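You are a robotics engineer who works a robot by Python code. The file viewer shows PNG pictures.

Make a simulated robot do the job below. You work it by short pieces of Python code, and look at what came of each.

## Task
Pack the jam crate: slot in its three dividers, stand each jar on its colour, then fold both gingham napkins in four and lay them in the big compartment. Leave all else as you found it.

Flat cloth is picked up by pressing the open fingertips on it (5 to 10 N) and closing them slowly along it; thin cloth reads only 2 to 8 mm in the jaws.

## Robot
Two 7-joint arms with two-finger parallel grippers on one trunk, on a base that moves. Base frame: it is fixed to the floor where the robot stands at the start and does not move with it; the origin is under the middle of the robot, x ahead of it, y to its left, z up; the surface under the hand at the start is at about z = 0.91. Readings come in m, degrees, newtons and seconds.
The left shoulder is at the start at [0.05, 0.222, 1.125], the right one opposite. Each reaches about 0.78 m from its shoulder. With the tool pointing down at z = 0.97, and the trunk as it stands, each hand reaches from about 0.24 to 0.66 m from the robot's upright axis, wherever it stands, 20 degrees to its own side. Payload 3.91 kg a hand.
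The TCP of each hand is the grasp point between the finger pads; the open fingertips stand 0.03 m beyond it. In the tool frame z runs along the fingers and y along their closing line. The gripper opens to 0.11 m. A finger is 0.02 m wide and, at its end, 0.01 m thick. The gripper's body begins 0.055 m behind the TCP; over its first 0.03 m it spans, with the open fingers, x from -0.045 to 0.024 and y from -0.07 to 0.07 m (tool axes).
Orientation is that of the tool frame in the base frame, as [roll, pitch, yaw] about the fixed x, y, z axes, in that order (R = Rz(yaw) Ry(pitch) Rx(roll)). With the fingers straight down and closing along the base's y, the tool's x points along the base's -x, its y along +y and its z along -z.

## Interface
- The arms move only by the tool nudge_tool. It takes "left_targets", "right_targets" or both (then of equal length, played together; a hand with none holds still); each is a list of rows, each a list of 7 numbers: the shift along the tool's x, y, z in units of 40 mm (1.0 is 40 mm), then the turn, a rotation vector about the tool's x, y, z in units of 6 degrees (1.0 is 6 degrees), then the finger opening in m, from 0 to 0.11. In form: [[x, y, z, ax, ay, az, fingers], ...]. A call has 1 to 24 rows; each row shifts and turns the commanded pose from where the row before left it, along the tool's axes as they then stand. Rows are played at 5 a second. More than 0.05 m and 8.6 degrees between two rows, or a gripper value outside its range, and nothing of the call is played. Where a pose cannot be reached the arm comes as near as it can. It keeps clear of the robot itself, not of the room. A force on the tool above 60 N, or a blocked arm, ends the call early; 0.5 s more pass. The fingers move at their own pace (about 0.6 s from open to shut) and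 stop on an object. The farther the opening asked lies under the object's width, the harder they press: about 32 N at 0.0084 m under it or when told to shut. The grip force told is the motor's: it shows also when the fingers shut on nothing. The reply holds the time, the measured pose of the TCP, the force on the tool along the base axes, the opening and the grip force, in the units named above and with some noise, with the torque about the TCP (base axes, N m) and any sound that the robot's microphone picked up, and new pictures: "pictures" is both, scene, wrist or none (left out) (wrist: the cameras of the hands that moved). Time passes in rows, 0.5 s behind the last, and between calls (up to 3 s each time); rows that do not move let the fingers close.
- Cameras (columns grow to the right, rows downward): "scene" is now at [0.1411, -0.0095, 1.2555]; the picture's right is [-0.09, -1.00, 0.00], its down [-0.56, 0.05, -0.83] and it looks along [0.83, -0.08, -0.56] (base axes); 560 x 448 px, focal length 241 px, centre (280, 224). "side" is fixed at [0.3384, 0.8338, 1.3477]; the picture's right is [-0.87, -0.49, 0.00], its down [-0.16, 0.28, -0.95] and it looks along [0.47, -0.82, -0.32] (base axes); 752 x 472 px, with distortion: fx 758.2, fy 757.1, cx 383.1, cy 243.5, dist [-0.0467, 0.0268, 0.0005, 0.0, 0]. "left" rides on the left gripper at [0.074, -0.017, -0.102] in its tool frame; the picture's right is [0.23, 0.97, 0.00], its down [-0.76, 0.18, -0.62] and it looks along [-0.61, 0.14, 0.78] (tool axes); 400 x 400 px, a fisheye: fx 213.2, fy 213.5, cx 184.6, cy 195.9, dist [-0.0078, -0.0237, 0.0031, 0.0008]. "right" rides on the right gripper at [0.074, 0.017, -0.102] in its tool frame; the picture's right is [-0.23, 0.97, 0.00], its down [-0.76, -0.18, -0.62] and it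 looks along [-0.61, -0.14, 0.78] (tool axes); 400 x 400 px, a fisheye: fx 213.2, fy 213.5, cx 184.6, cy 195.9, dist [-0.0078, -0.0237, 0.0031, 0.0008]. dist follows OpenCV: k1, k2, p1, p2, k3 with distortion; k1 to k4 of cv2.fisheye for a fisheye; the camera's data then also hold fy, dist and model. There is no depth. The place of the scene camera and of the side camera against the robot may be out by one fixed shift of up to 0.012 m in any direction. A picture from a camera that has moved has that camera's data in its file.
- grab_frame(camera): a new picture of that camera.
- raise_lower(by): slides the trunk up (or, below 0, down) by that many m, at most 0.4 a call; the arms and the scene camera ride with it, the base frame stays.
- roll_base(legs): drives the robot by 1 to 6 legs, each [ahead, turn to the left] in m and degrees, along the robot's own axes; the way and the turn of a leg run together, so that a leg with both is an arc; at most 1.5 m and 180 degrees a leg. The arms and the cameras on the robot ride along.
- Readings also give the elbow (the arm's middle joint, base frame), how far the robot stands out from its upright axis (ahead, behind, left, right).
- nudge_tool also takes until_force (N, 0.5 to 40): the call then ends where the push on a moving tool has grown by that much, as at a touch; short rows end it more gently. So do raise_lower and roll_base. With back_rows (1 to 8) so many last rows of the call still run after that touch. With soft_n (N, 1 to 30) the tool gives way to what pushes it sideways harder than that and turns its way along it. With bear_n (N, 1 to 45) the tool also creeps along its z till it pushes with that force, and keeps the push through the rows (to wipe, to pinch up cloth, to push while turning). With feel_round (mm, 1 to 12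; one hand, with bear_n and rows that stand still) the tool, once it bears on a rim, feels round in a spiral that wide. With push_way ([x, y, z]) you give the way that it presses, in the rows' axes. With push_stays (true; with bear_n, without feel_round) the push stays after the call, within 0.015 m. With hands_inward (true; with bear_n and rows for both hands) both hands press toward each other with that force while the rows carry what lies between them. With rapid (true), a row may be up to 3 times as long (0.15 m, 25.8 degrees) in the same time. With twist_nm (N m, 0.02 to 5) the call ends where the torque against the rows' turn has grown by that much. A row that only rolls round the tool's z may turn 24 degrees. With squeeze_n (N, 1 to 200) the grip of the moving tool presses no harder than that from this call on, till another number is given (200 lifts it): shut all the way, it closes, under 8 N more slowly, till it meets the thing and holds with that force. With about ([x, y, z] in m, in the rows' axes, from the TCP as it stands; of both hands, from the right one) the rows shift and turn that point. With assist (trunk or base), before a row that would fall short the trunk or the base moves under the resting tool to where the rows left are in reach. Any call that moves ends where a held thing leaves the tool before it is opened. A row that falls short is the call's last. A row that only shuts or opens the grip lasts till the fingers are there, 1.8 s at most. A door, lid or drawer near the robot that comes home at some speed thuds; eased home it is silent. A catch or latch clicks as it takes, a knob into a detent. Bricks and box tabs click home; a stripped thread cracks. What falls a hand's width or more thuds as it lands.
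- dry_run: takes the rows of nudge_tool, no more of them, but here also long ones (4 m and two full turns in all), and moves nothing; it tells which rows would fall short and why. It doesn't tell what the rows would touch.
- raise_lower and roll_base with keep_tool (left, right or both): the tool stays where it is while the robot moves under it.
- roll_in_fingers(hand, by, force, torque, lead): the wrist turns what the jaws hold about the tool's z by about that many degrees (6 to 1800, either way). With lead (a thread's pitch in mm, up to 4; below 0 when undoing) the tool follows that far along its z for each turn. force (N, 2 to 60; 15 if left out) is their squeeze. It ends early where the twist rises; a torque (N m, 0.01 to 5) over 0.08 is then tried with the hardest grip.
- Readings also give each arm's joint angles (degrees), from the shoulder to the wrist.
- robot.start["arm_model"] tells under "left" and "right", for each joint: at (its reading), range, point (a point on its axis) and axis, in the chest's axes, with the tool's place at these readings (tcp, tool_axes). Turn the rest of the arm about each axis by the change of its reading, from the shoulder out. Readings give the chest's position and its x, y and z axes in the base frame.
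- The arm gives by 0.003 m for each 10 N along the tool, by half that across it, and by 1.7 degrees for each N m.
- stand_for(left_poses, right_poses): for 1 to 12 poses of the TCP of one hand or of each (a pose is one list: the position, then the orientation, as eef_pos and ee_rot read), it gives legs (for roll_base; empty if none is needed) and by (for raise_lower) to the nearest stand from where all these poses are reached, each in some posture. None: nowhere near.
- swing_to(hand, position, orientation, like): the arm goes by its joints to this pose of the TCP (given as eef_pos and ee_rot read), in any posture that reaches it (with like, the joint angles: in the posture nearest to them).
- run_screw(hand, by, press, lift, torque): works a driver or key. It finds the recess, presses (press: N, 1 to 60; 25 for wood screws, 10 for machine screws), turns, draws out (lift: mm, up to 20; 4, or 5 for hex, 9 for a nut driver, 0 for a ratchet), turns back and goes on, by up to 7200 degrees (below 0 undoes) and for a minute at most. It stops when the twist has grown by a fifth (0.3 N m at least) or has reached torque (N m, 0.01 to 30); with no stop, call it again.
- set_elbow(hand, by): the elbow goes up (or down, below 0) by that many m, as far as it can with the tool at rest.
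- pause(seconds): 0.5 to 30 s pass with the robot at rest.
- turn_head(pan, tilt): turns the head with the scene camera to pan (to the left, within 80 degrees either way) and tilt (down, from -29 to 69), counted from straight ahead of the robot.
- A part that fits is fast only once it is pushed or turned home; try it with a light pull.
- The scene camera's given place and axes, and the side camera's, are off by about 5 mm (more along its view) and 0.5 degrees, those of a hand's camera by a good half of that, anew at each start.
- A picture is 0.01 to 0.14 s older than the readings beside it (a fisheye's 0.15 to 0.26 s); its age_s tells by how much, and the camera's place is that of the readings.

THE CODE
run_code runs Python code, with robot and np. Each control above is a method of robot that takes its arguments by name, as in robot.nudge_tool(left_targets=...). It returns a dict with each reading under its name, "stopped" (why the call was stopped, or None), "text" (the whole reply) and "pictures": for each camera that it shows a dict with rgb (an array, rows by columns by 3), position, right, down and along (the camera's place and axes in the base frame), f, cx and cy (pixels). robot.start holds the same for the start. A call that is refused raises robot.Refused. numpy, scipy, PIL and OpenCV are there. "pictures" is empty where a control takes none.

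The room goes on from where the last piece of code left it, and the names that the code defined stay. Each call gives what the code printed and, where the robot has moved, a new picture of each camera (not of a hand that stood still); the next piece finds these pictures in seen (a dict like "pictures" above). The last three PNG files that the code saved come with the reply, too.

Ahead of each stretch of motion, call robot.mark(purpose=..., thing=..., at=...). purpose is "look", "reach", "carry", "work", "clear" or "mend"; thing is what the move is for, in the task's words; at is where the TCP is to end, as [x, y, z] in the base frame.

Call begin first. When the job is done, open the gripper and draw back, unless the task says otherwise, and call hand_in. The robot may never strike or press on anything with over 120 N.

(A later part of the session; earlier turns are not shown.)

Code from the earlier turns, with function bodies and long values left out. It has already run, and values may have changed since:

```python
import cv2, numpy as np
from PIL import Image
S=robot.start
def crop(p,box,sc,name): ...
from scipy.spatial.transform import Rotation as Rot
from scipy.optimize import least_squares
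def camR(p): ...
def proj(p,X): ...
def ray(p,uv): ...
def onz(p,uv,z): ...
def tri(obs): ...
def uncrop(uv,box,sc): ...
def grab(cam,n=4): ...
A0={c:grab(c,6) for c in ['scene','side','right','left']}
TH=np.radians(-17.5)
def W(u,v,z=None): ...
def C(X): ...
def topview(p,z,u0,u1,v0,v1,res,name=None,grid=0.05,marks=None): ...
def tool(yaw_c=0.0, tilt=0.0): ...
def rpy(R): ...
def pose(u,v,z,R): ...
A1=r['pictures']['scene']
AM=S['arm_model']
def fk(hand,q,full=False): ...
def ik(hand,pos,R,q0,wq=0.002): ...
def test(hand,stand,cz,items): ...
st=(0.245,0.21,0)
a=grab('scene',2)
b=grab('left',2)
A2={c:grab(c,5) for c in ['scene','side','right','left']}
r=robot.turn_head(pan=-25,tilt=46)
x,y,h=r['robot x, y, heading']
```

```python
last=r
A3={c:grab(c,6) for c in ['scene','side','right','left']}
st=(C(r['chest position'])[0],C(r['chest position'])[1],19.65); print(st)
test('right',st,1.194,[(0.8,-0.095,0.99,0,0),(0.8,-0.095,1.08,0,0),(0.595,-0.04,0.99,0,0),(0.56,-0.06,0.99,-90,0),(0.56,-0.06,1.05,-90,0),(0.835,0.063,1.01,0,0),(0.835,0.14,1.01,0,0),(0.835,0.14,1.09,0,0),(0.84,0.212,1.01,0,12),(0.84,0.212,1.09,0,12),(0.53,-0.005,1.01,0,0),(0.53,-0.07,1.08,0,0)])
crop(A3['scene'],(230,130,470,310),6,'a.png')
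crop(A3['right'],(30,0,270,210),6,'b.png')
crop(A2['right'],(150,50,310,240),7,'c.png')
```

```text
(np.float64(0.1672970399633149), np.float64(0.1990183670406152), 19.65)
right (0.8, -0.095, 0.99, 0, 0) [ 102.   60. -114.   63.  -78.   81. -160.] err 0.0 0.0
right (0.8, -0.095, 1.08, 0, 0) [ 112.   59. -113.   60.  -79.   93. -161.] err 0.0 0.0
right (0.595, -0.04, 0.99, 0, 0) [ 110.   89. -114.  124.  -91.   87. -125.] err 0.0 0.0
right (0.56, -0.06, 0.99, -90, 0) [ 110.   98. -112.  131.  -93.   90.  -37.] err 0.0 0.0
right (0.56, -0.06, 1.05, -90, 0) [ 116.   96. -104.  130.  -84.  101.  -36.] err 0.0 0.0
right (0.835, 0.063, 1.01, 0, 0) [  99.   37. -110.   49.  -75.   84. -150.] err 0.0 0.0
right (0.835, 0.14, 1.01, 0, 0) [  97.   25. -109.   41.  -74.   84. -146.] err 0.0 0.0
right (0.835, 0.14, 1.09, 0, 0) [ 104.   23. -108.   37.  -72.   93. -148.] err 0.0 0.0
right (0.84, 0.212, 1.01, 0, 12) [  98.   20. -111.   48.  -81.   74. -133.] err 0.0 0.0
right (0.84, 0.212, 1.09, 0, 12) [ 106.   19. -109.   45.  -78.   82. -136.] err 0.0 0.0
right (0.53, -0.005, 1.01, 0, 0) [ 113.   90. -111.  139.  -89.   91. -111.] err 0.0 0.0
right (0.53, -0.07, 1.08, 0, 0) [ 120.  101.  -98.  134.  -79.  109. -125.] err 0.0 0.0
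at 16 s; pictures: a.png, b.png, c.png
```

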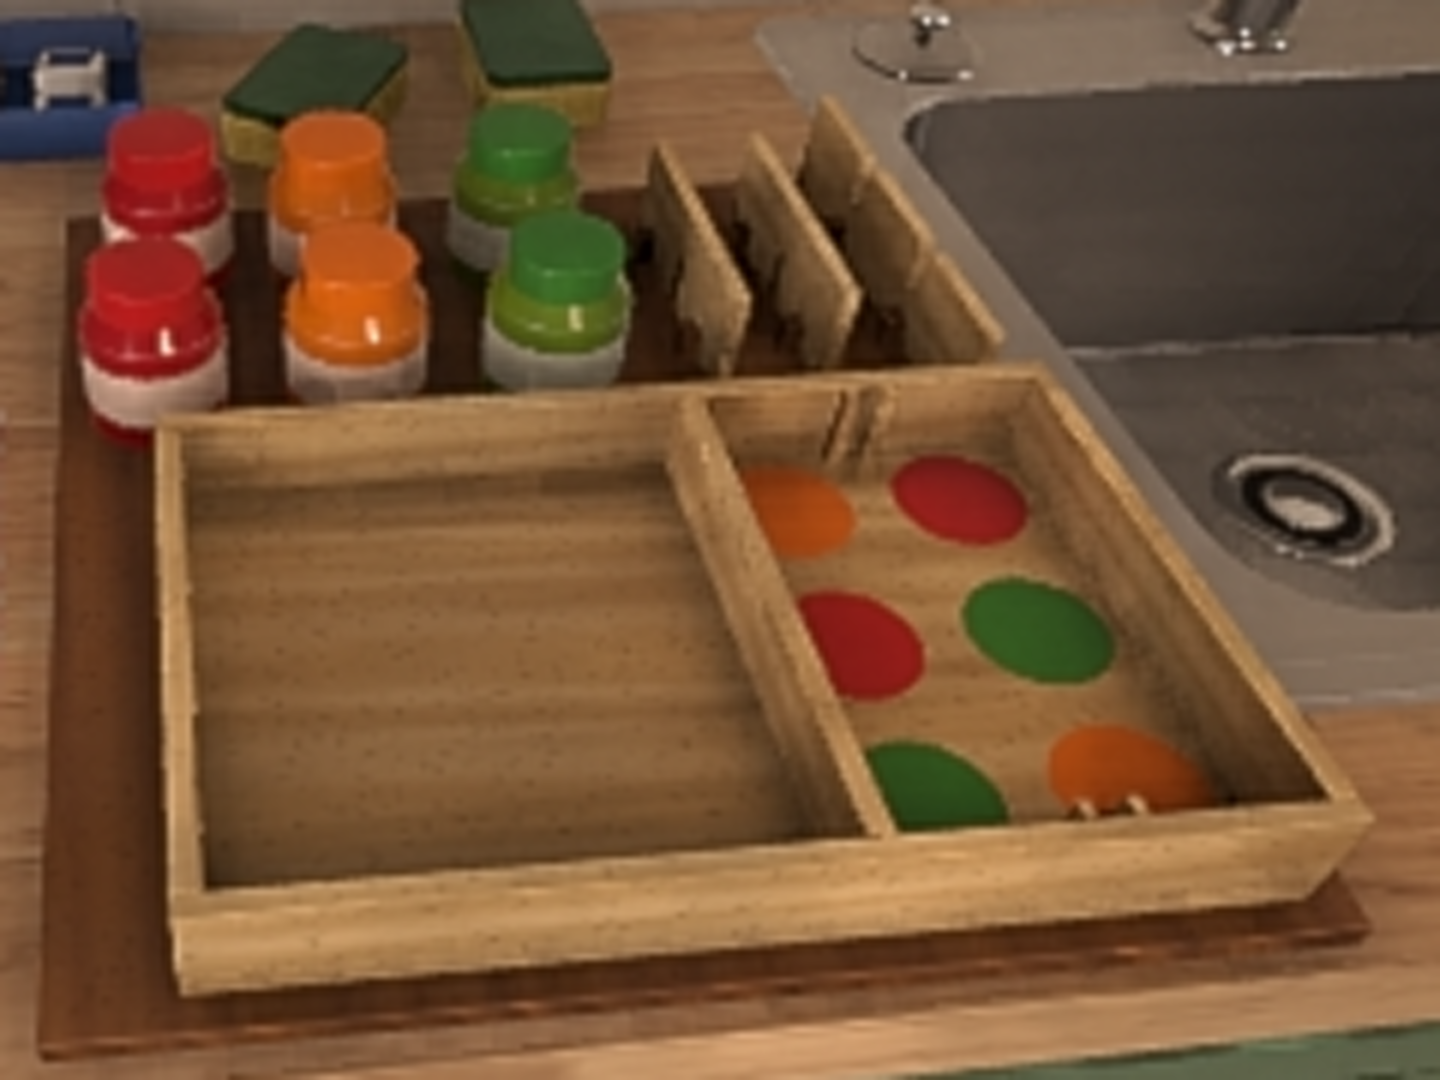

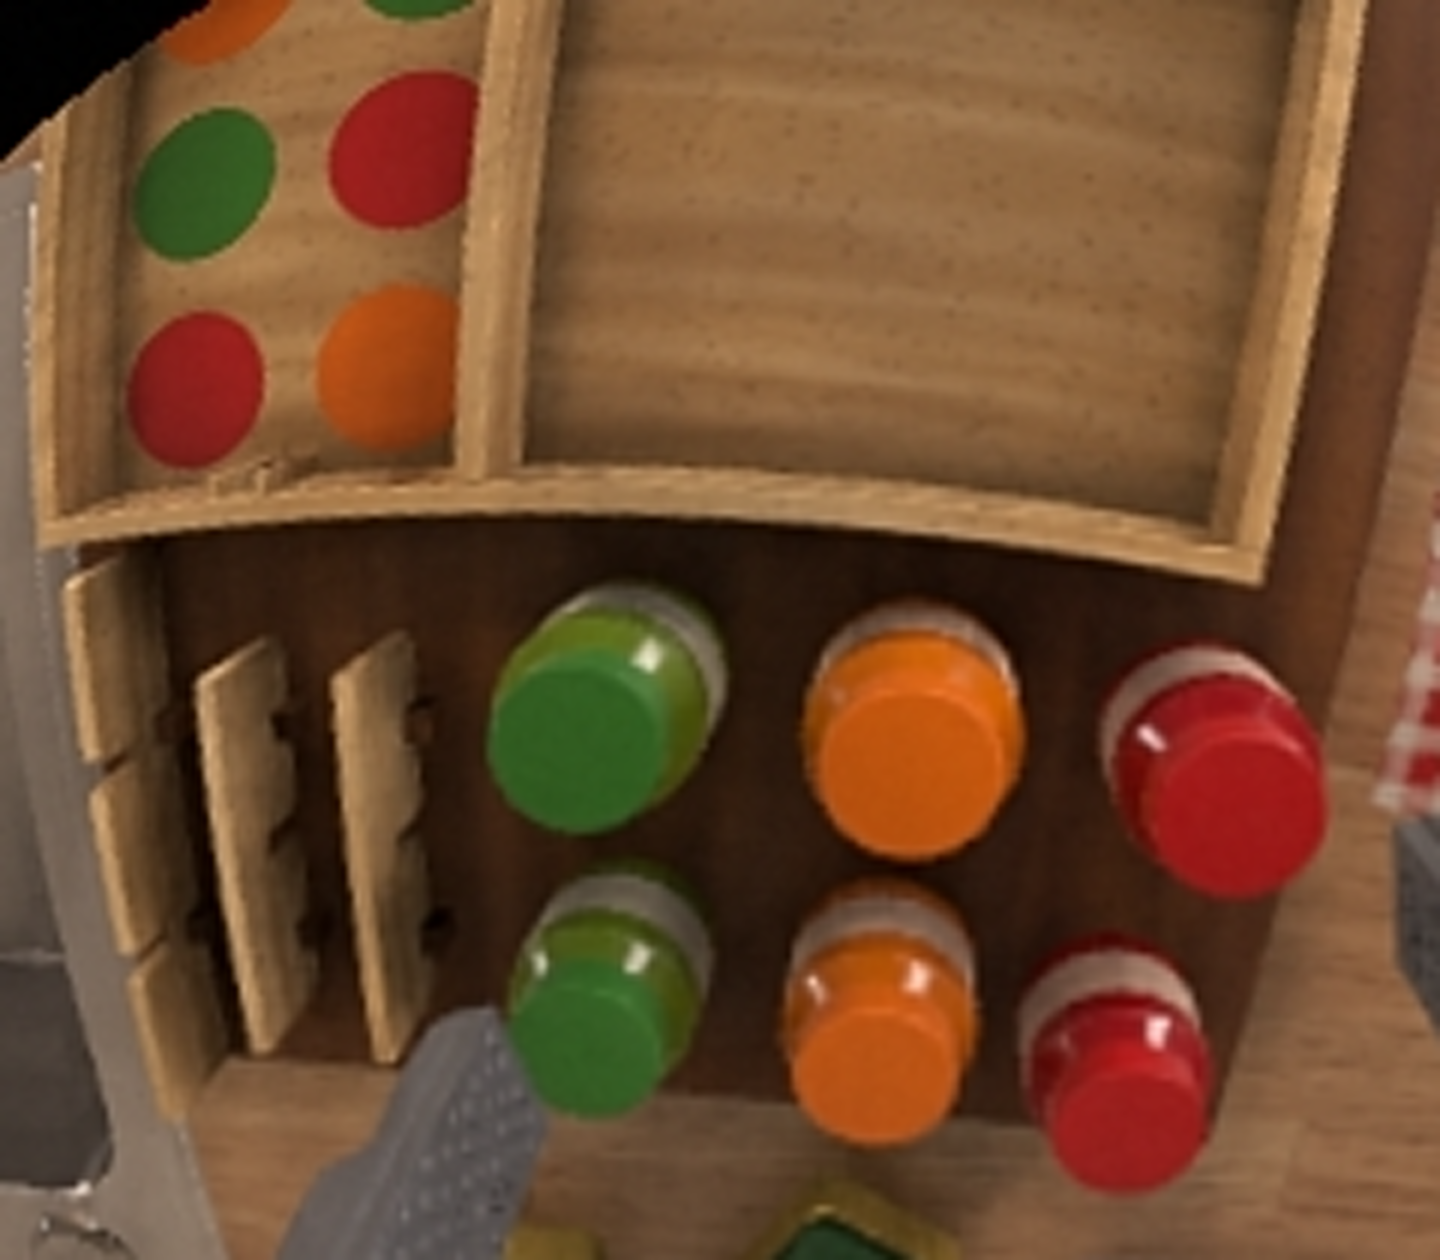

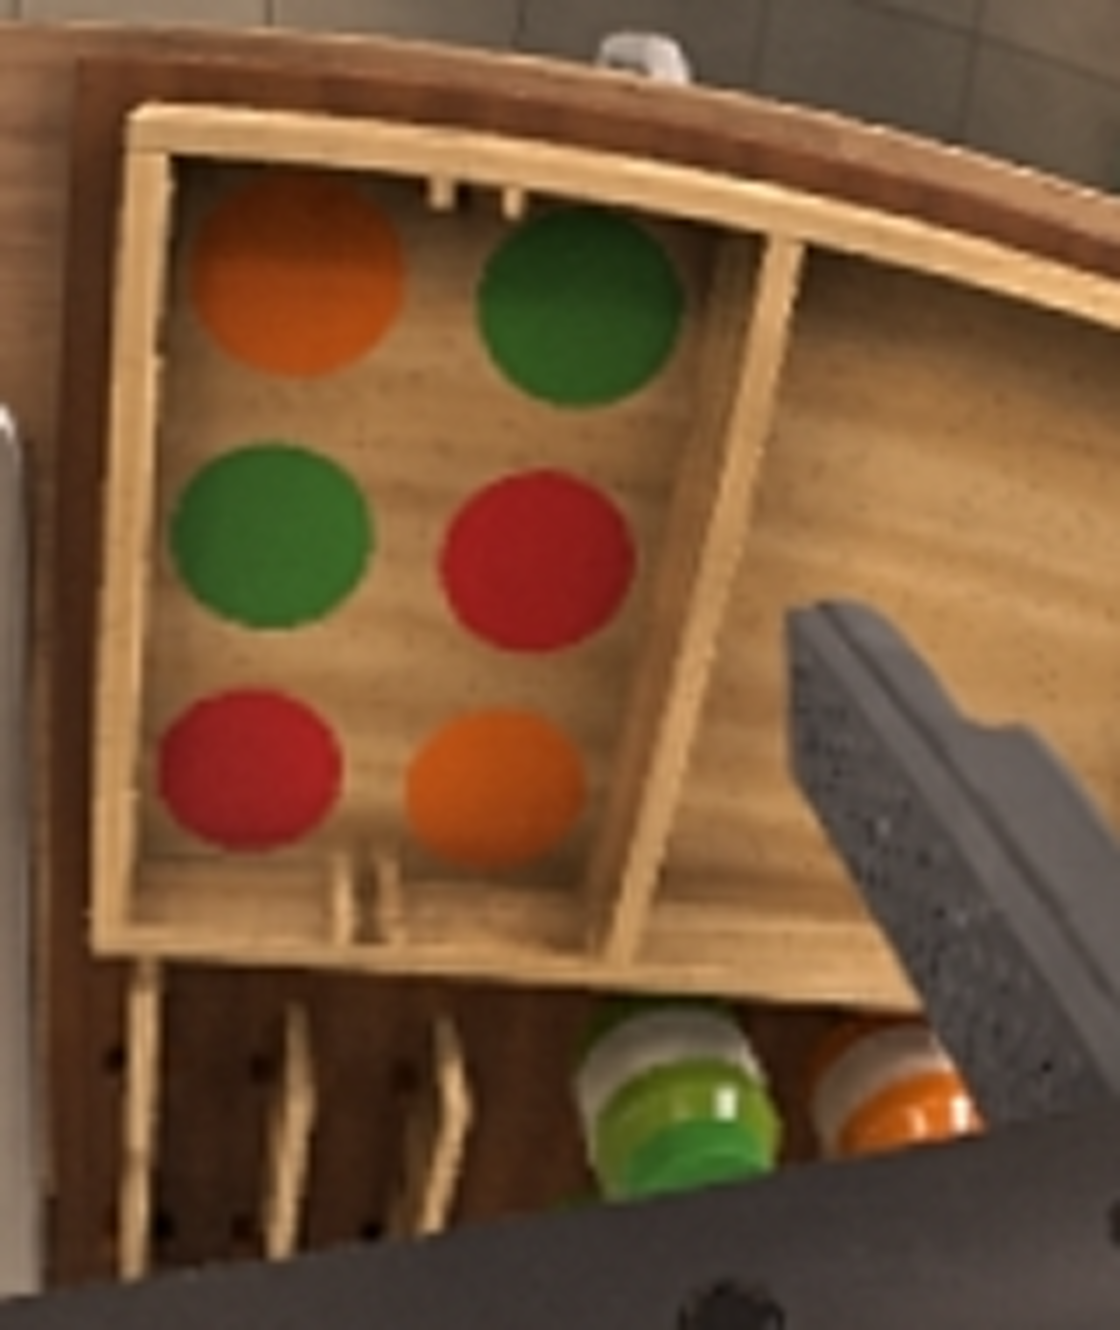

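```python
from scipy.spatial.transform import Slerp
ST={'r':last}
GR={'left':0.11,'right':0.11}
def cur(hand):
    r=ST['r']; return np.array(r[hand+'_eef_pos'],float),Rot.from_euler('xyz',r[hand+'_ee_rot'],degrees=True).as_matrix()
def dense(p0,R0,g0,wps,blend):
    P=[np.array(p0,float)]+[np.array(w[0],float) for w in wps]
    Rs=[R0]; G=[g0]
    for w in wps:
        Rs.append(Rs[-1] if w[1] is None else w[1]); G.append(G[-1] if w[2] is None else w[2])
    n=len(P); sl=Slerp(np.arange(n),Rot.from_matrix(np.array(Rs))); P=np.array(P)
    L=np.linalg.norm(np.diff(P,axis=0),axis=1)
    t=np.linspace(0,n-1,200*(n-1)+1)
    X=np.c_[[np.interp(t,np.arange(n),P[:,k]) for k in range(3)]].T
    for i in range(1,n-1):
        b=blend[i-1] if np.ndim(blend) else blend
        if b<=0 or L[i-1]<1e-6 or L[i]<1e-6: continue
        a0=min(0.5,b/L[i-1]); a1=min(0.5,b/L[i])
        A=P[i]+(P[i-1]-P[i])*a0; Bq=P[i]+(P[i+1]-P[i])*a1
        m=(t>=i-a0)&(t<=i+a1); s=np.where(t[m]<i,0.5*(t[m]-(i-a0))/a0,0.5+0.5*(t[m]-i)/a1)[:,None]
        X[m]=(1-s)**2*A+2*s*(1-s)*P[i]+s**2*Bq
    return X,sl(t),np.interp(t,np.arange(n),G)
def plan(hand,wps,step=0.03,astep=6.5,blend=0.03,n=None,ease=2.0,start=None):
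    p0,R0=cur(hand) if start is None else start[:2]
    X,Q,G=dense(p0,R0,GR[hand] if start is None else start[2],wps,blend)
    dl=np.linalg.norm(np.diff(X,axis=0),axis=1)/step; da=np.degrees((Q[:-1].inv()*Q[1:]).magnitude())/astep
    s=np.r_[0,np.cumsum(np.maximum(dl,da)+1e-7)]; tot=s[-1]
    if n is None: n=max(1,int(np.ceil(tot+ease)))
    k=np.arange(n)+0.5; v=np.minimum(1,np.minimum(k,n-k)/max(ease,1e-6)); v=np.maximum(v,0.05); c=np.cumsum(v)/v.sum()*tot
    idx=np.clip(np.searchsorted(s,c-1e-9),0,len(s)-1); idx[-1]=len(s)-1
    rows=[]; p,R=p0,R0; poses=[]
    for i in idx:
        Rn=Q[int(i)].as_matrix()
        rows.append([float(a) for a in np.r_[R.T@(X[i]-p)/0.04,np.degrees(Rot.from_matrix(R.T@Rn).as_rotvec())/6,np.clip(G[i],0,0.11)]])
        p,R=X[i],Rn; poses.append((p,R))
    return rows
def show(r,hands=('left','right')):
    for h in hands:
        p=np.array(r[h+'_eef_pos']); R=Rot.from_euler('xyz',r[h+'_ee_rot'],degrees=True).as_matrix()
        e=Rot.from_matrix(R@tool().T).as_euler('xyz',degrees=True)
        print(h,'uvz',C(p),'rot',np.round(e,1),'F',np.round(C(r[h+'_force']),1),'T',np.round(C(r[h+'_ft_torque']),2),'w',r[h+'_grip_width'],'gf',r[h+'_gripper_force'],'q',np.round(r[h+'_joint angles']))
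    known=('time_s','left_','right_','trunk','robot x','stands','chest','head','stops so')
    for l in r['text'].split('\n'):
        if not l.startswith(known): print('  >>',l)
    print('  t',r['time_s'],'chest z',r['chest position'][2])
def run(left=None,right=None,quiet=False,**kw):
    n=len(left if left is not None else right); r=None
    kw.setdefault('pictures','none')
    nch=int(np.ceil(n/24)); cuts=np.linspace(0,n,nch+1).round().astype(int)
    for a,b in zip(cuts[:-1],cuts[1:]):
        k=dict(kw)
        if left is not None: k['left_targets']=left[a:b]
        if right is not None: k['right_targets']=right[a:b]
        r=robot.nudge_tool(**k); ST['r']=r
        if left is not None: GR['left']=left[b-1][6]
        if right is not None: GR['right']=right[b-1][6]
        if r['stopped']: break
    if not quiet or r['stopped']: show(r,[h for h,x in (('left',left),('right',right)) if x is not None])
    return r
def go(hand,wps,step=0.03,astep=6.5,blend=0.03,n=None,ease=2.0,pre=None,post=None,**kw):
    rows=plan(hand,wps,step,astep,blend,n,ease)
    return run(**{hand:(pre or [])+rows+(post or [])},**kw)
def go2(lw,rw,step=0.03,astep=6.5,blend=0.03,ease=2.0,**kw):
    n=max(len(plan('left',lw,step,astep,blend,None,ease)),len(plan('right',rw,step,astep,blend,None,ease)))
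    return run(left=plan('left',lw,step,astep,blend,n,ease),right=plan('right',rw,step,astep,blend,n,ease),**kw)
def still(g,n=1): return [[0,0,0,0,0,0,float(g)] for i in range(n)]
def mark(purpose,thing,p): robot.mark(purpose=purpose,thing=thing,at=[float(a) for a in p])
# rough place of the dividers
b3=((230,130),6); r3=((30,0),6)
D={'Lnear':((1000,335),(68,585)),'Lfar':((826,97),(175,1118)),'Mnear':((856,292),(203,686)),'Mfar':((756,135),(259,1052)),'Snear':((745,295),(341,683)),'Sfar':((662,145),(384,1063))}
for n,(a,b) in D.items():
    X,e=tri([(A3['scene'],uncrop(a,*b3)),(A3['right'],uncrop(b,*r3))]); print(n,C(X),e)
tgt=W(0.795,-0.095,1.07)
mark('reach','the long divider',W(0.795,-0.095,0.99))
r=go('right',[(tgt,tool(0),0.035)])
```

```text
Lnear [ 0.7052 -0.0914  0.9752] [array([-0.9,  0.4]), array([-1.1,  0.2])]
Lfar [ 0.8691 -0.0805  0.9841] [array([-0.5,  0.2]), array([-0.7,  0.1])]
Mnear [ 0.7359 -0.0483  0.9761] [array([-0.5,  0.1]), array([-0.6,  0. ])]
Mfar [ 0.8424 -0.0423  0.9833] [array([ 0.2, -0.1]), array([ 0.2, -0. ])]
Snear [ 0.7356 -0.0053  0.9783] [array([ 0.1, -0. ]), array([0.1, 0. ])]
Sfar [ 0.8464 -0.0037  0.9784] [array([ 0.4, -0.1]), array([0.7, 0. ])]
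right uvz [ 0.7948 -0.0952  1.0702] rot [0.  0.  0.1] F [-0.3 -0.4 -0.4] T [ 0.09 -0.12 -0.01] w 0.0343 gf 0.1 q [ 111.   61. -111.   63.  -80.   92. -160.]
  >> right joints allow a turn about the tool's z of: [330.0, -10.0]
  t 19.2 chest z 1.1943
at 19 s; pictures: scene, right, side
```

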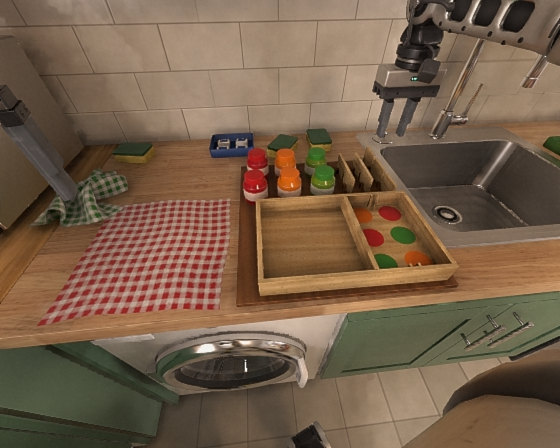

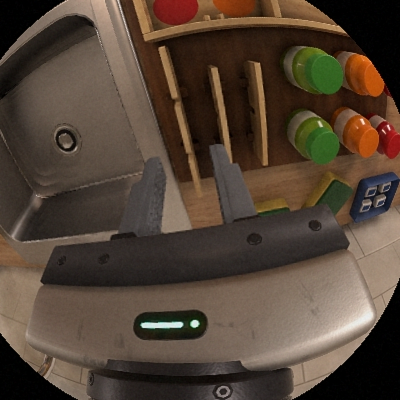

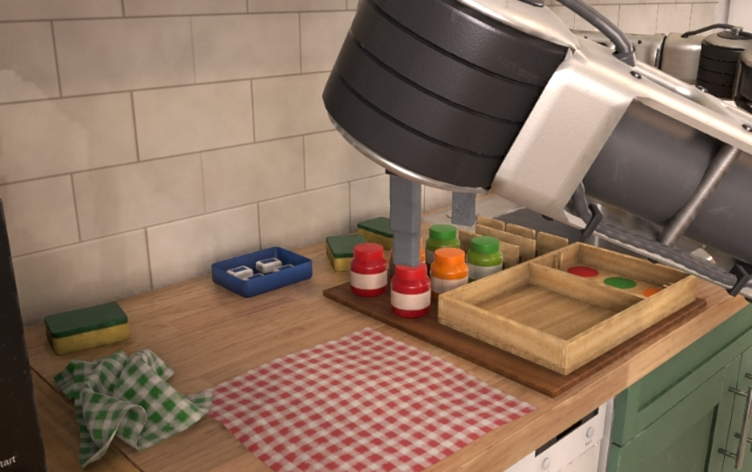

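```python
A4={c:grab(c,6) for c in ['scene','right']}
crop(A4['right'],(120,0,300,210),7,'a.png')
crop(A4['right'],(260,30,400,180),8,'b.png')
crop(A4['scene'],(320,90,430,230),9,'c.png')
```

```text
at 19 s; pictures: a.png, b.png, c.png
```

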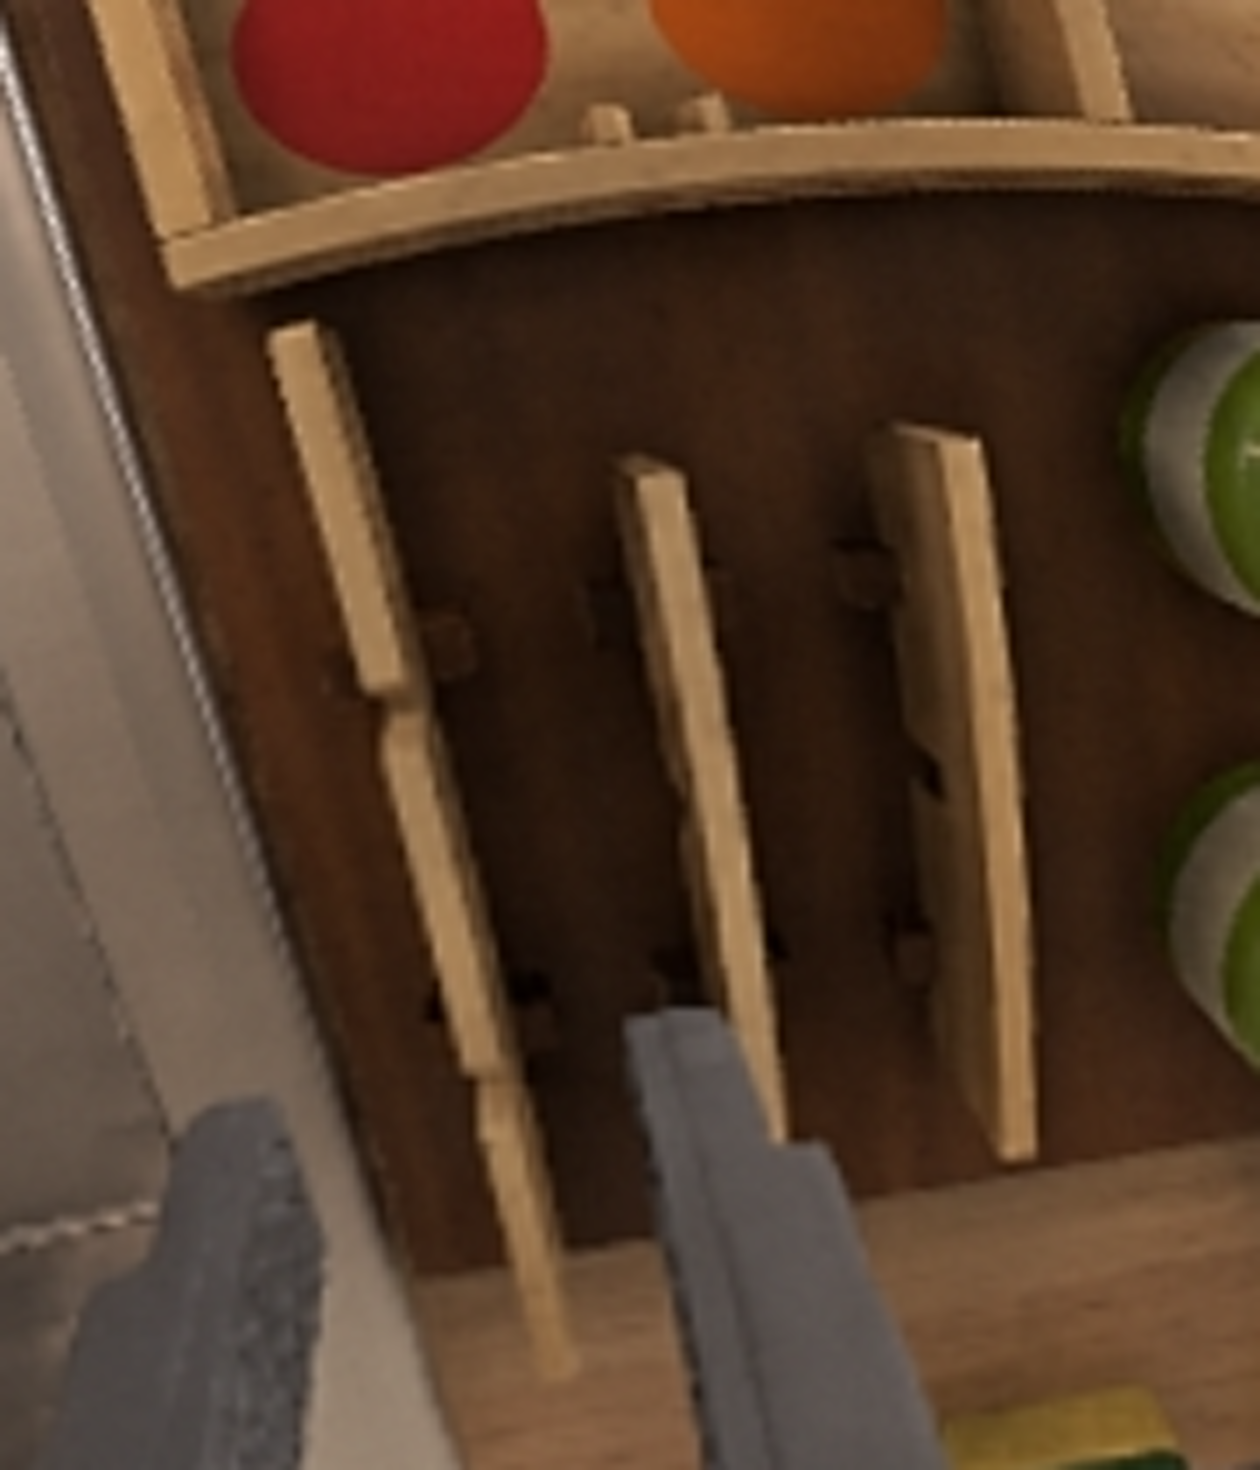

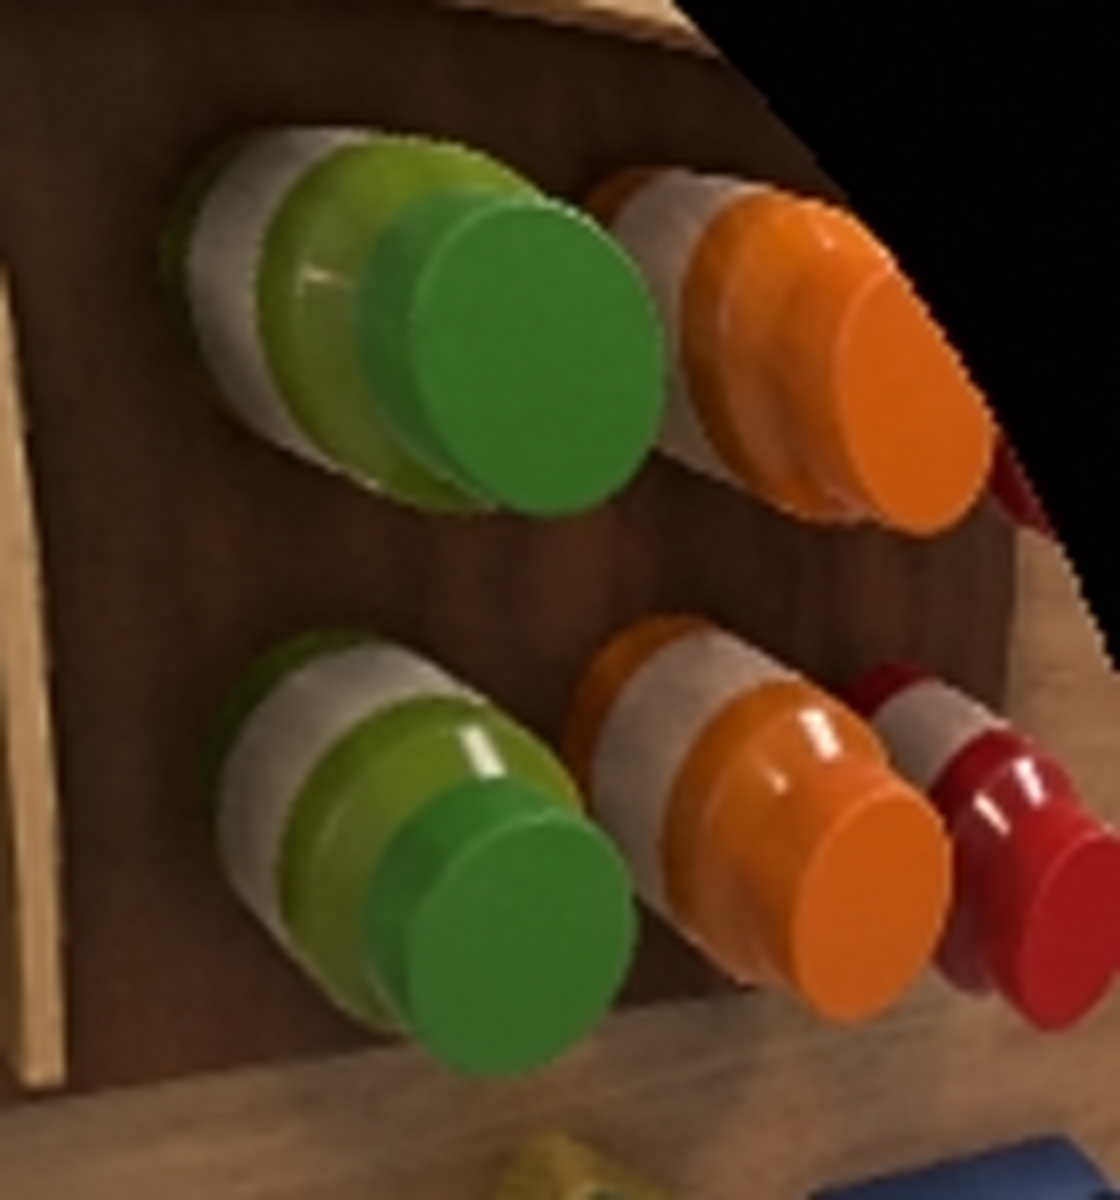

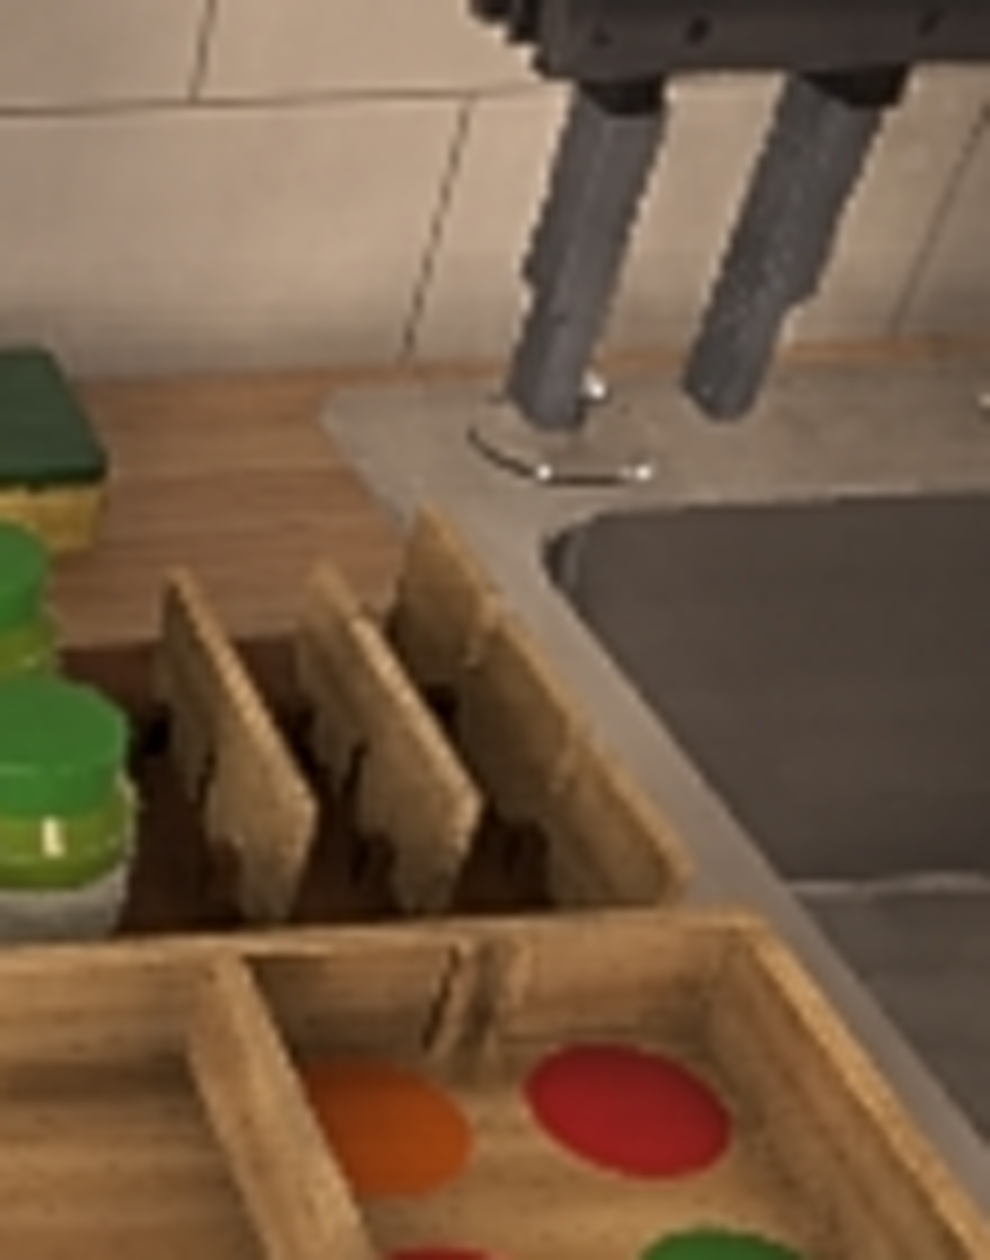

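```python
from scipy.ndimage import map_coordinates
CAL={'right':np.zeros(6),'left':np.zeros(6),'scene':np.zeros(6),'side':np.zeros(6)}
def corr(p,cam,c=None,base=None):
    c=CAL[cam] if c is None else c
    R=camR(p); q=dict(p)
    pos=np.array(p['position'])+R.T@c[:3]
    R2=Rot.from_rotvec(c[3:]).as_matrix().T@R
    if base is not None:
        Rz=Rot.from_rotvec([0,0,base[2]]).as_matrix(); pos=Rz@pos+np.r_[base[:2],0]; R2=R2@Rz.T
    q['position']=pos; q['right'],q['down'],q['along']=R2; return q
V={'R0':(A0['right'],'right',0),'R2':(A2['right'],'right',0),'R3':(A3['right'],'right',1),'R4':(A4['right'],'right',1),
   'S0':(A0['scene'],'scene',0),'S2':(A2['scene'],'scene',0),'S3':(A3['scene'],'scene',1),'D':(A0['side'],'side',2)}
CR={'R0':('R0',(130,40),5),'R2':('R2',(150,50),7),'R3':('R3',(30,0),6),'R4a':('R4',(120,0),7),'R4b':('R4',(260,30),8),'S0':('S0',(200,140),6),'S3':('S3',(230,130),6),'D':('D',(310,190),3.5),'D2':('D',(440,200),8)}
MP={
'BR':dict(R0=(147,863),R2=(94,951),R3=(41,548),R4a=(176,291),S0=(1110,384),S3=(1043,363),D=(937,182)),
'BL':dict(R3=(1262,586),S0=(335,317),S3=(156,413),D=(449,368)),
'FR':dict(R0=(168,152),R2=(130,117),S0=(1213,710),S3=(1372,817),D=(1360,297)),
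'FL':dict(R0=(1243,418),S0=(158,577),S3=(172,925),D=(897,537)),
'BRin':dict(R3=(55,514),R4a=(213,220),R2=(128,925)),
'FRin':dict(R2=(169,155),R0=(203,188),S3=(1329,801)),
'midB':dict(R3=(469,477),R4a=(1108,121),R2=(619,962),R0=(587,868),S3=(695,397),S0=(770,362)),
'midF':dict(R2=(786,240),R0=(758,268),S3=(880,835),S0=(744,638)),
'G1':dict(R3=(577,741),R4b=(540,358),S3=(567,245),D=(613,175),S0=(706,236)),
'O1':dict(R3=(910,770),S3=(361,256),D=(490,217),S0=(535,221)),
'R1':dict(R3=(1233,817),S3=(146,270),D=(354,262),S0=(365,208)),
'G2':dict(R3=(587,1052),R4b=(521,946),S3=(521,127),D=(466,132),S0=(719,167)),
'O2':dict(R3=(874,1077),R4b=(870,902),S3=(334,139),D=(342,169),S0=(563,155)),
'R2':dict(R3=(1126,1128),S3=(161,135),D=(205,199),S0=(431,140)),
'Ln':dict(R3=(73,584),R4a=(292,328),S3=(997,337),D2=(1018,311)),
'Lf':dict(R3=(173,1116),R4a=(560,1375),S3=(826,97),D2=(312,123)),
'Mn':dict(R3=(206,684),R4a=(660,473),S3=(854,293),D2=(760,320)),
'Mf':dict(R3=(259,1052),S3=(756,135),D2=(293,197)),
'Sn':dict(R3=(342,680),R4a=(961,440),S3=(743,296),D2=(628,370)),
'Sf':dict(R3=(384,1063),R4a=(1018,1158),S3=(662,145),D2=(158,234)),
'ribBR':dict(R4a=(611,123),R2=(343,935),R0=(357,845)),
'ribBL':dict(R4a=(710,112),R2=(391,935),R0=(397,845)),
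}
OBS=[(n,CR[k][0],uncrop(uv,CR[k][1],CR[k][2])) for n,o in MP.items() for k,uv in o.items()]
# dots
DOT={'nR':(0.532,-0.074,'o'),'mR':(0.596,-0.074,'g'),'fR':(0.660,-0.074,'r'),'nL':(0.532,-0.007,'g'),'mL':(0.596,-0.007,'r'),'fL':(0.660,-0.007,'o')}
def chroma(im,col):
    f=im.astype(np.float32); return f
def dot_edges(p,c,z,col,rad=0.0235):
    im=p['rgb'].astype(np.float32); H,Wd=im.shape[:2]; out=[]
    def samp(uv): return np.stack([map_coordinates(im[...,k],[uv[:,1],uv[:,0]],order=1) for k in range(3)],1)
    for a in np.linspace(0,2*np.pi,48,endpoint=False):
        rr=np.linspace(rad-0.008,rad+0.007,46)
        X=np.c_[W(c[0]+rr*np.cos(a),c[1]+rr*np.sin(a)).T,np.full(len(rr),z)]; uv=proj(p,X)
        if uv.min()<2 or uv[:,0].max()>Wd-3 or uv[:,1].max()>H-3: continue
        s=samp(uv); s0=s[:4].mean(0); s1=s[-4:].mean(0)
        if s0.sum()<60 or s1.sum()<80: continue
        n0=s0/s0.sum(); n1=s1/s1.sum()
        if col=='g' and n0[1]<0.46: continue
        if col=='r' and not(n0[0]>0.6 and n0[1]<0.2): continue
        if col=='o' and not(n0[0]>0.58 and n0[1]>0.22 and n0[2]<0.12): continue
        if not(0.43<n1[0]<0.55 and 0.29<n1[1]<0.37 and n1[2]>0.135): continue
        d=s1-s0; t=(s-s0)@d/(d@d); i=np.argmax(t>0.5)
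        if i<2: continue
        w=(0.5-t[i-1])/(t[i]-t[i-1]); out.append(uv[i-1]*(1-w)+uv[i]*w)
    return np.array(out)
DE=[]
for vn,(p,cam,b) in V.items():
    for dn,(u,v,col) in DOT.items():
        e=dot_edges(p,(u,v),0.9325,col)
        if len(e)>=10: DE.append((dn,vn,e))
print([(a,b,len(c)) for a,b,c in DE])
def bundle(verbose=True):
    names=sorted(set(o[0] for o in OBS)); X0=[tri([(V[v][0],uv) for n2,v,uv in OBS if n2==n])[0] for n in names]
    cams=['right','scene','side']; dn=list(DOT)
    x0=np.r_[np.zeros(18+3),np.array([DOT[d][:2] for d in dn]).ravel(),0.9325,0.0235,np.ravel(X0)]
    def unpack(x):
        return {c:x[6*i:6*i+6] for i,c in enumerate(cams)},x[18:21],x[21:33].reshape(6,2),x[33],x[34],x[35:].reshape(-1,3)
    def f(x):
        cc,b,dc,dz,dr,X=unpack(x)
        PV={v:corr(p,cam,cc[cam],b if s==0 else None) for v,(p,cam,s) in V.items()}
        res=[]
        for n,v,uv in OBS: res.append((proj(PV[v],X[names.index(n)])[0]-uv)/0.5)
        for d,v,e in DE:
            Y=C(onz(PV[v],e,dz)); rr=np.linalg.norm(Y[:,:2]-dc[dn.index(d)],axis=1)-dr
            dist=np.linalg.norm(W(*dc[dn.index(d)],dz)-PV[v]['position'])
            res.append(rr/dist*PV[v]['f']/0.6)
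        res+= [cc['right'][:3]/0.002,cc['right'][3:]/0.004,cc['scene'][:3]/0.006,cc['scene'][3:]/0.007,cc['side'][:3]/0.008,cc['side'][3:]/0.007,b/np.array([0.002,0.002,0.003])]
        return np.concatenate(res)
    s=least_squares(f,x0,loss='soft_l1',x_scale='jac')
    cc,b,dc,dz,dr,X=unpack(s.x)
    if verbose:
        for c in cams: print(c,np.round(cc[c][:3]*1000,1),np.round(np.degrees(cc[c][3:]),2))
        print('base',b,'dots z,r',dz,dr); print(dict(zip(dn,np.round(dc,4).tolist())))
        for n,x in zip(names,X): print(n,C(x))
        e=f(s.x)[:2*len(OBS)].reshape(-1,2)*0.5; print('rms',np.sqrt((e**2).mean()),[(OBS[i][0],OBS[i][1],np.round(e[i],1)) for i in np.where(np.abs(e).max(1)>1)[0]])
    for c in cams: CAL[c]=cc[c]
    return dict(zip(names,C(X))),dict(zip(dn,dc)),dz
PT,DC,DZ=bundle()
```

```text
[('nR', 'R0', 41), ('mR', 'R0', 48), ('fR', 'R0', 44), ('nL', 'R0', 35), ('mL', 'R0', 31), ('fL', 'R0', 27), ('nR', 'R2', 45), ('mR', 'R2', 48), ('fR', 'R2', 48), ('nL', 'R2', 39), ('mL', 'R2', 33), ('fL', 'R2', 34), ('nR', 'R3', 12), ('mR', 'R3', 48), ('fR', 'R3', 48), ('mL', 'R3', 41), ('fL', 'R3', 41), ('fR', 'R4', 27), ('fL', 'R4', 17), ('mR', 'S0', 47), ('fR', 'S0', 36), ('mL', 'S0', 48), ('fL', 'S0', 43), ('mR', 'S2', 12), ('fR', 'S2', 10), ('mL', 'S2', 15), ('fL', 'S2', 16), ('nR', 'S3', 27), ('mR', 'S3', 48), ('fR', 'S3', 44), ('nL', 'S3', 18), ('mL', 'S3', 31), ('fL', 'S3', 26), ('nR', 'D', 11), ('mR', 'D', 40), ('fR', 'D', 40)]
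right [ 1.4 10.9 -7.1] [-0.17  0.22 -0.13]
scene [ 3.3 -2.9  6.8] [0.26 0.01 0.29]
side [-0.6  0.8 -3.9] [ 0.24 -0.1  -0.09]
base [-0.0007 -0.0014 -0.0004] dots z,r 0.9364473423955131 0.023997769545114435
{'nR': [0.5366, -0.0742], 'mR': [0.6015, -0.0746], 'fR': [0.6659, -0.0744], 'nL': [0.5363, -0.0096], 'mL': [0.6015, -0.0097], 'fL': [0.666, -0.0092]}
BL [0.7022 0.2158 0.9674]
BR [ 0.7027 -0.1112  0.9678]
BRin [ 0.6936 -0.1034  0.9682]
FL [0.4995 0.2168 0.9688]
FR [ 0.5006 -0.1113  0.9681]
FRin [ 0.5082 -0.1035  0.9672]
G1 [0.7544 0.0589 0.9962]
G2 [0.8396 0.0593 0.9964]
Lf [ 0.8954 -0.0959  0.9728]
Ln [ 0.7133 -0.0967  0.9734]
Mf [ 0.8656 -0.0538  0.9723]
Mn [ 0.7447 -0.0534  0.9738]
O1 [0.7537 0.1367 0.9962]
O2 [0.8391 0.1371 0.9964]
R1 [0.7542 0.2146 0.9956]
R2 [0.8488 0.2072 0.9962]
Sf [ 0.8653 -0.0102  0.973 ]
Sn [ 0.7448 -0.0103  0.9738]
midB [0.6939 0.0238 0.969 ]
midF [0.5083 0.0241 0.9675]
ribBL [ 0.6913 -0.0355  0.9667]
ribBR [ 0.6914 -0.0485  0.9674]
rms 0.3673489814579084 [('BL', 'S3', array([0.1, 1.3])), ('FL', 'R0', array([-0.2,  1.3])), ('G1', 'R3', array([-0.2,  1.3]))]
at 19 s; pictures: none, as the robot has not moved
```

```python
SH=np.zeros(3)
def corr(p,cam,c=None,base=None,sh=None):
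    c=CAL[cam] if c is None else c; sh=SH if sh is None else sh
    R=camR(p); q=dict(p)
    pos=np.array(p['position'])+R.T@c[:3]+(sh if cam in('scene','side') else 0)
    R2=Rot.from_rotvec(c[3:]).as_matrix().T@R
    if base is not None:
        Rz=Rot.from_rotvec([0,0,base[2]]).as_matrix(); pos=Rz@pos+np.r_[base[:2],0]; R2=R2@Rz.T
    q['position']=pos; q['right'],q['down'],q['along']=R2; return q
KN=[]  # known 3D points (view, X, uv, sigma px)
def bundle(verbose=True):
    global SH
    names=sorted(set(o[0] for o in OBS)); X0=[tri([(V[v][0],uv) for n2,v,uv in OBS if n2==n])[0] for n in names]
    cams=['right','scene','side']; dn=list(DOT)
    x0=np.r_[np.zeros(24),np.array([DOT[d][:2] for d in dn]).ravel(),0.928,0.0235,np.ravel(X0)]
    def unpack(x):
        return {c:x[6*i:6*i+6] for i,c in enumerate(cams)},x[18:21],x[21:24],x[24:36].reshape(6,2),x[36],x[37],x[38:].reshape(-1,3)
    rob=lambda e: np.sign(e)*np.sqrt(2*(np.sqrt(1+e**2)-1))
    def f(x,raw=False):
        cc,b,sh,dc,dz,dr,X=unpack(x)
        PV={v:corr(p,cam,cc[cam],b if s==0 else None,sh) for v,(p,cam,s) in V.items()}
        res=[]
        for n,v,uv in OBS: res.append((proj(PV[v],X[names.index(n)])[0]-uv)/0.5)
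        if raw: return np.array(res)*0.5
        for v,Xk,uv,sg in KN: res.append((proj(PV[v],Xk)[0]-uv)/sg)
        for d,v,e in DE:
            Y=C(onz(PV[v],e,dz)); rr=np.linalg.norm(Y[:,:2]-dc[dn.index(d)],axis=1)-dr
            dist=np.linalg.norm(W(*dc[dn.index(d)],dz)-PV[v]['position'])
            res.append(rr/dist*PV[v]['f']/0.6)
        res=[rob(np.concatenate(res))]
        res+= [cc['right'][:3]/0.002,cc['right'][3:]/0.004,cc['scene'][:3]/np.array([.003,.003,.006]),cc['scene'][3:]/0.007,cc['side'][:3]/np.array([.003,.003,.006]),cc['side'][3:]/0.007,b/np.array([0.002,0.002,0.003]),sh/0.008]
        return np.concatenate(res)
    s=least_squares(f,x0,x_scale='jac')
    cc,b,sh,dc,dz,dr,X=unpack(s.x)
    if verbose:
        for c in cams: print(c,np.round(cc[c][:3]*1000,1),np.round(np.degrees(cc[c][3:]),2))
        print('shift',sh,'base',b,'dots z,r',dz,dr); print(dict(zip(dn,np.round(dc,4).tolist())))
        for n,x in zip(names,X): print(n,C(x))
        e=f(s.x,True); print('rms',np.sqrt((e**2).mean()),[(OBS[i][0],OBS[i][1],np.round(e[i],1)) for i in np.where(np.abs(e).max(1)>1)[0]])
    for c in cams: CAL[c]=cc[c]
    SH=sh
    return dict(zip(names,C(X))),dict(zip(dn,dc)),dz
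PT,DC,DZ=bundle()
def overlay(p,box,sc,lines,name,col=(0,255,255)):
    x0,y0,x1,y1=box
    c=cv2.resize(np.ascontiguousarray(p['rgb'][y0:y1,x0:x1]),None,fx=sc,fy=sc,interpolation=cv2.INTER_CUBIC)
    for L in lines:
        L=np.array(L,float)
        if len(L)==1:
            uv=(proj(p,L)[0]-np.array([x0,y0])+0.5)*sc-0.5; cv2.drawMarker(c,(int(round(uv[0])),int(round(uv[1]))),col,cv2.MARKER_CROSS,14,1); continue
        P=np.concatenate([np.linspace(L[i],L[i+1],12) for i in range(len(L)-1)])
        uv=(proj(p,P)-np.array([x0,y0])+0.5)*sc-0.5
        cv2.polylines(c,[np.round(uv*16).astype(np.int32)],False,col,1,cv2.LINE_AA,4)
    Image.fromarray(c).save(name)
def fingers(pos,R,w):
    L=[]
    for s in(-1,1):
        y0,y1=s*w/2,s*(w/2+0.01)
        sq=[(-.01,y0),(.01,y0),(.01,y1),(-.01,y1),(-.01,y0)]
        L.append([pos+R@np.array([x,y,0.03]) for x,y in sq])
        for x,y in sq[:4]: L.append([pos+R@np.array([x,y,0.03]),pos+R@np.array([x,y,0.0])])
    return L
p,R=cur('right')
overlay(corr(A4['scene'],'scene'),(360,90,430,150),14,fingers(p,R,0.0343),'a.png')
overlay(corr(A4['right'],'right'),(110,130,270,240),8,fingers(p,R,0.0343),'b.png')
```

```text
right [-2.5  2.8  1.6] [-0.03  0.06 -0.1 ]
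scene [0.7 1.4 9.3] [0.33 0.07 0.28]
side [-0.9  3.3 -0.1] [ 0.18 -0.   -0.1 ]
shift [-0.0002 -0.0081 -0.0082] base [ 0.0006 -0.0007  0.0001] dots z,r 0.9266433162967065 0.023799875586883828
{'nR': [0.536, -0.0777], 'mR': [0.6003, -0.0782], 'fR': [0.6642, -0.0781], 'nL': [0.5359, -0.0136], 'mL': [0.6004, -0.0138], 'fL': [0.6644, -0.0134]}
BL [0.7008 0.2102 0.9573]
BR [ 0.7006 -0.1146  0.9578]
BRin [ 0.6916 -0.1069  0.9585]
FL [0.4996 0.2109 0.9585]
FR [ 0.5003 -0.1143  0.9582]
FRin [ 0.5079 -0.1065  0.9573]
G1 [0.7524 0.0542 0.9856]
G2 [0.837  0.0544 0.9858]
Lf [ 0.8917 -0.0998  0.9626]
Ln [ 0.7112 -0.1003  0.9634]
Mf [ 0.8627 -0.0578  0.9621]
Mn [ 0.7425 -0.0574  0.9636]
O1 [0.7518 0.1317 0.986 ]
O2 [0.8367 0.1317 0.9857]
R1 [0.7526 0.2089 0.9853]
R2 [0.8462 0.2015 0.9858]
Sf [ 0.8624 -0.0147  0.9624]
Sn [ 0.7426 -0.0146  0.9635]
midB [0.6922 0.0194 0.9586]
midF [0.5081 0.02   0.9573]
ribBL [ 0.6894 -0.0395  0.9567]
ribBR [ 0.6894 -0.0525  0.9573]
rms 0.36058032387067235 [('BL', 'S3', array([-0.1,  1.2])), ('FL', 'R0', array([-0.1,  1.2])), ('G1', 'R3', array([-0.4,  1.1]))]
at 19 s; pictures: a.png, b.png
```

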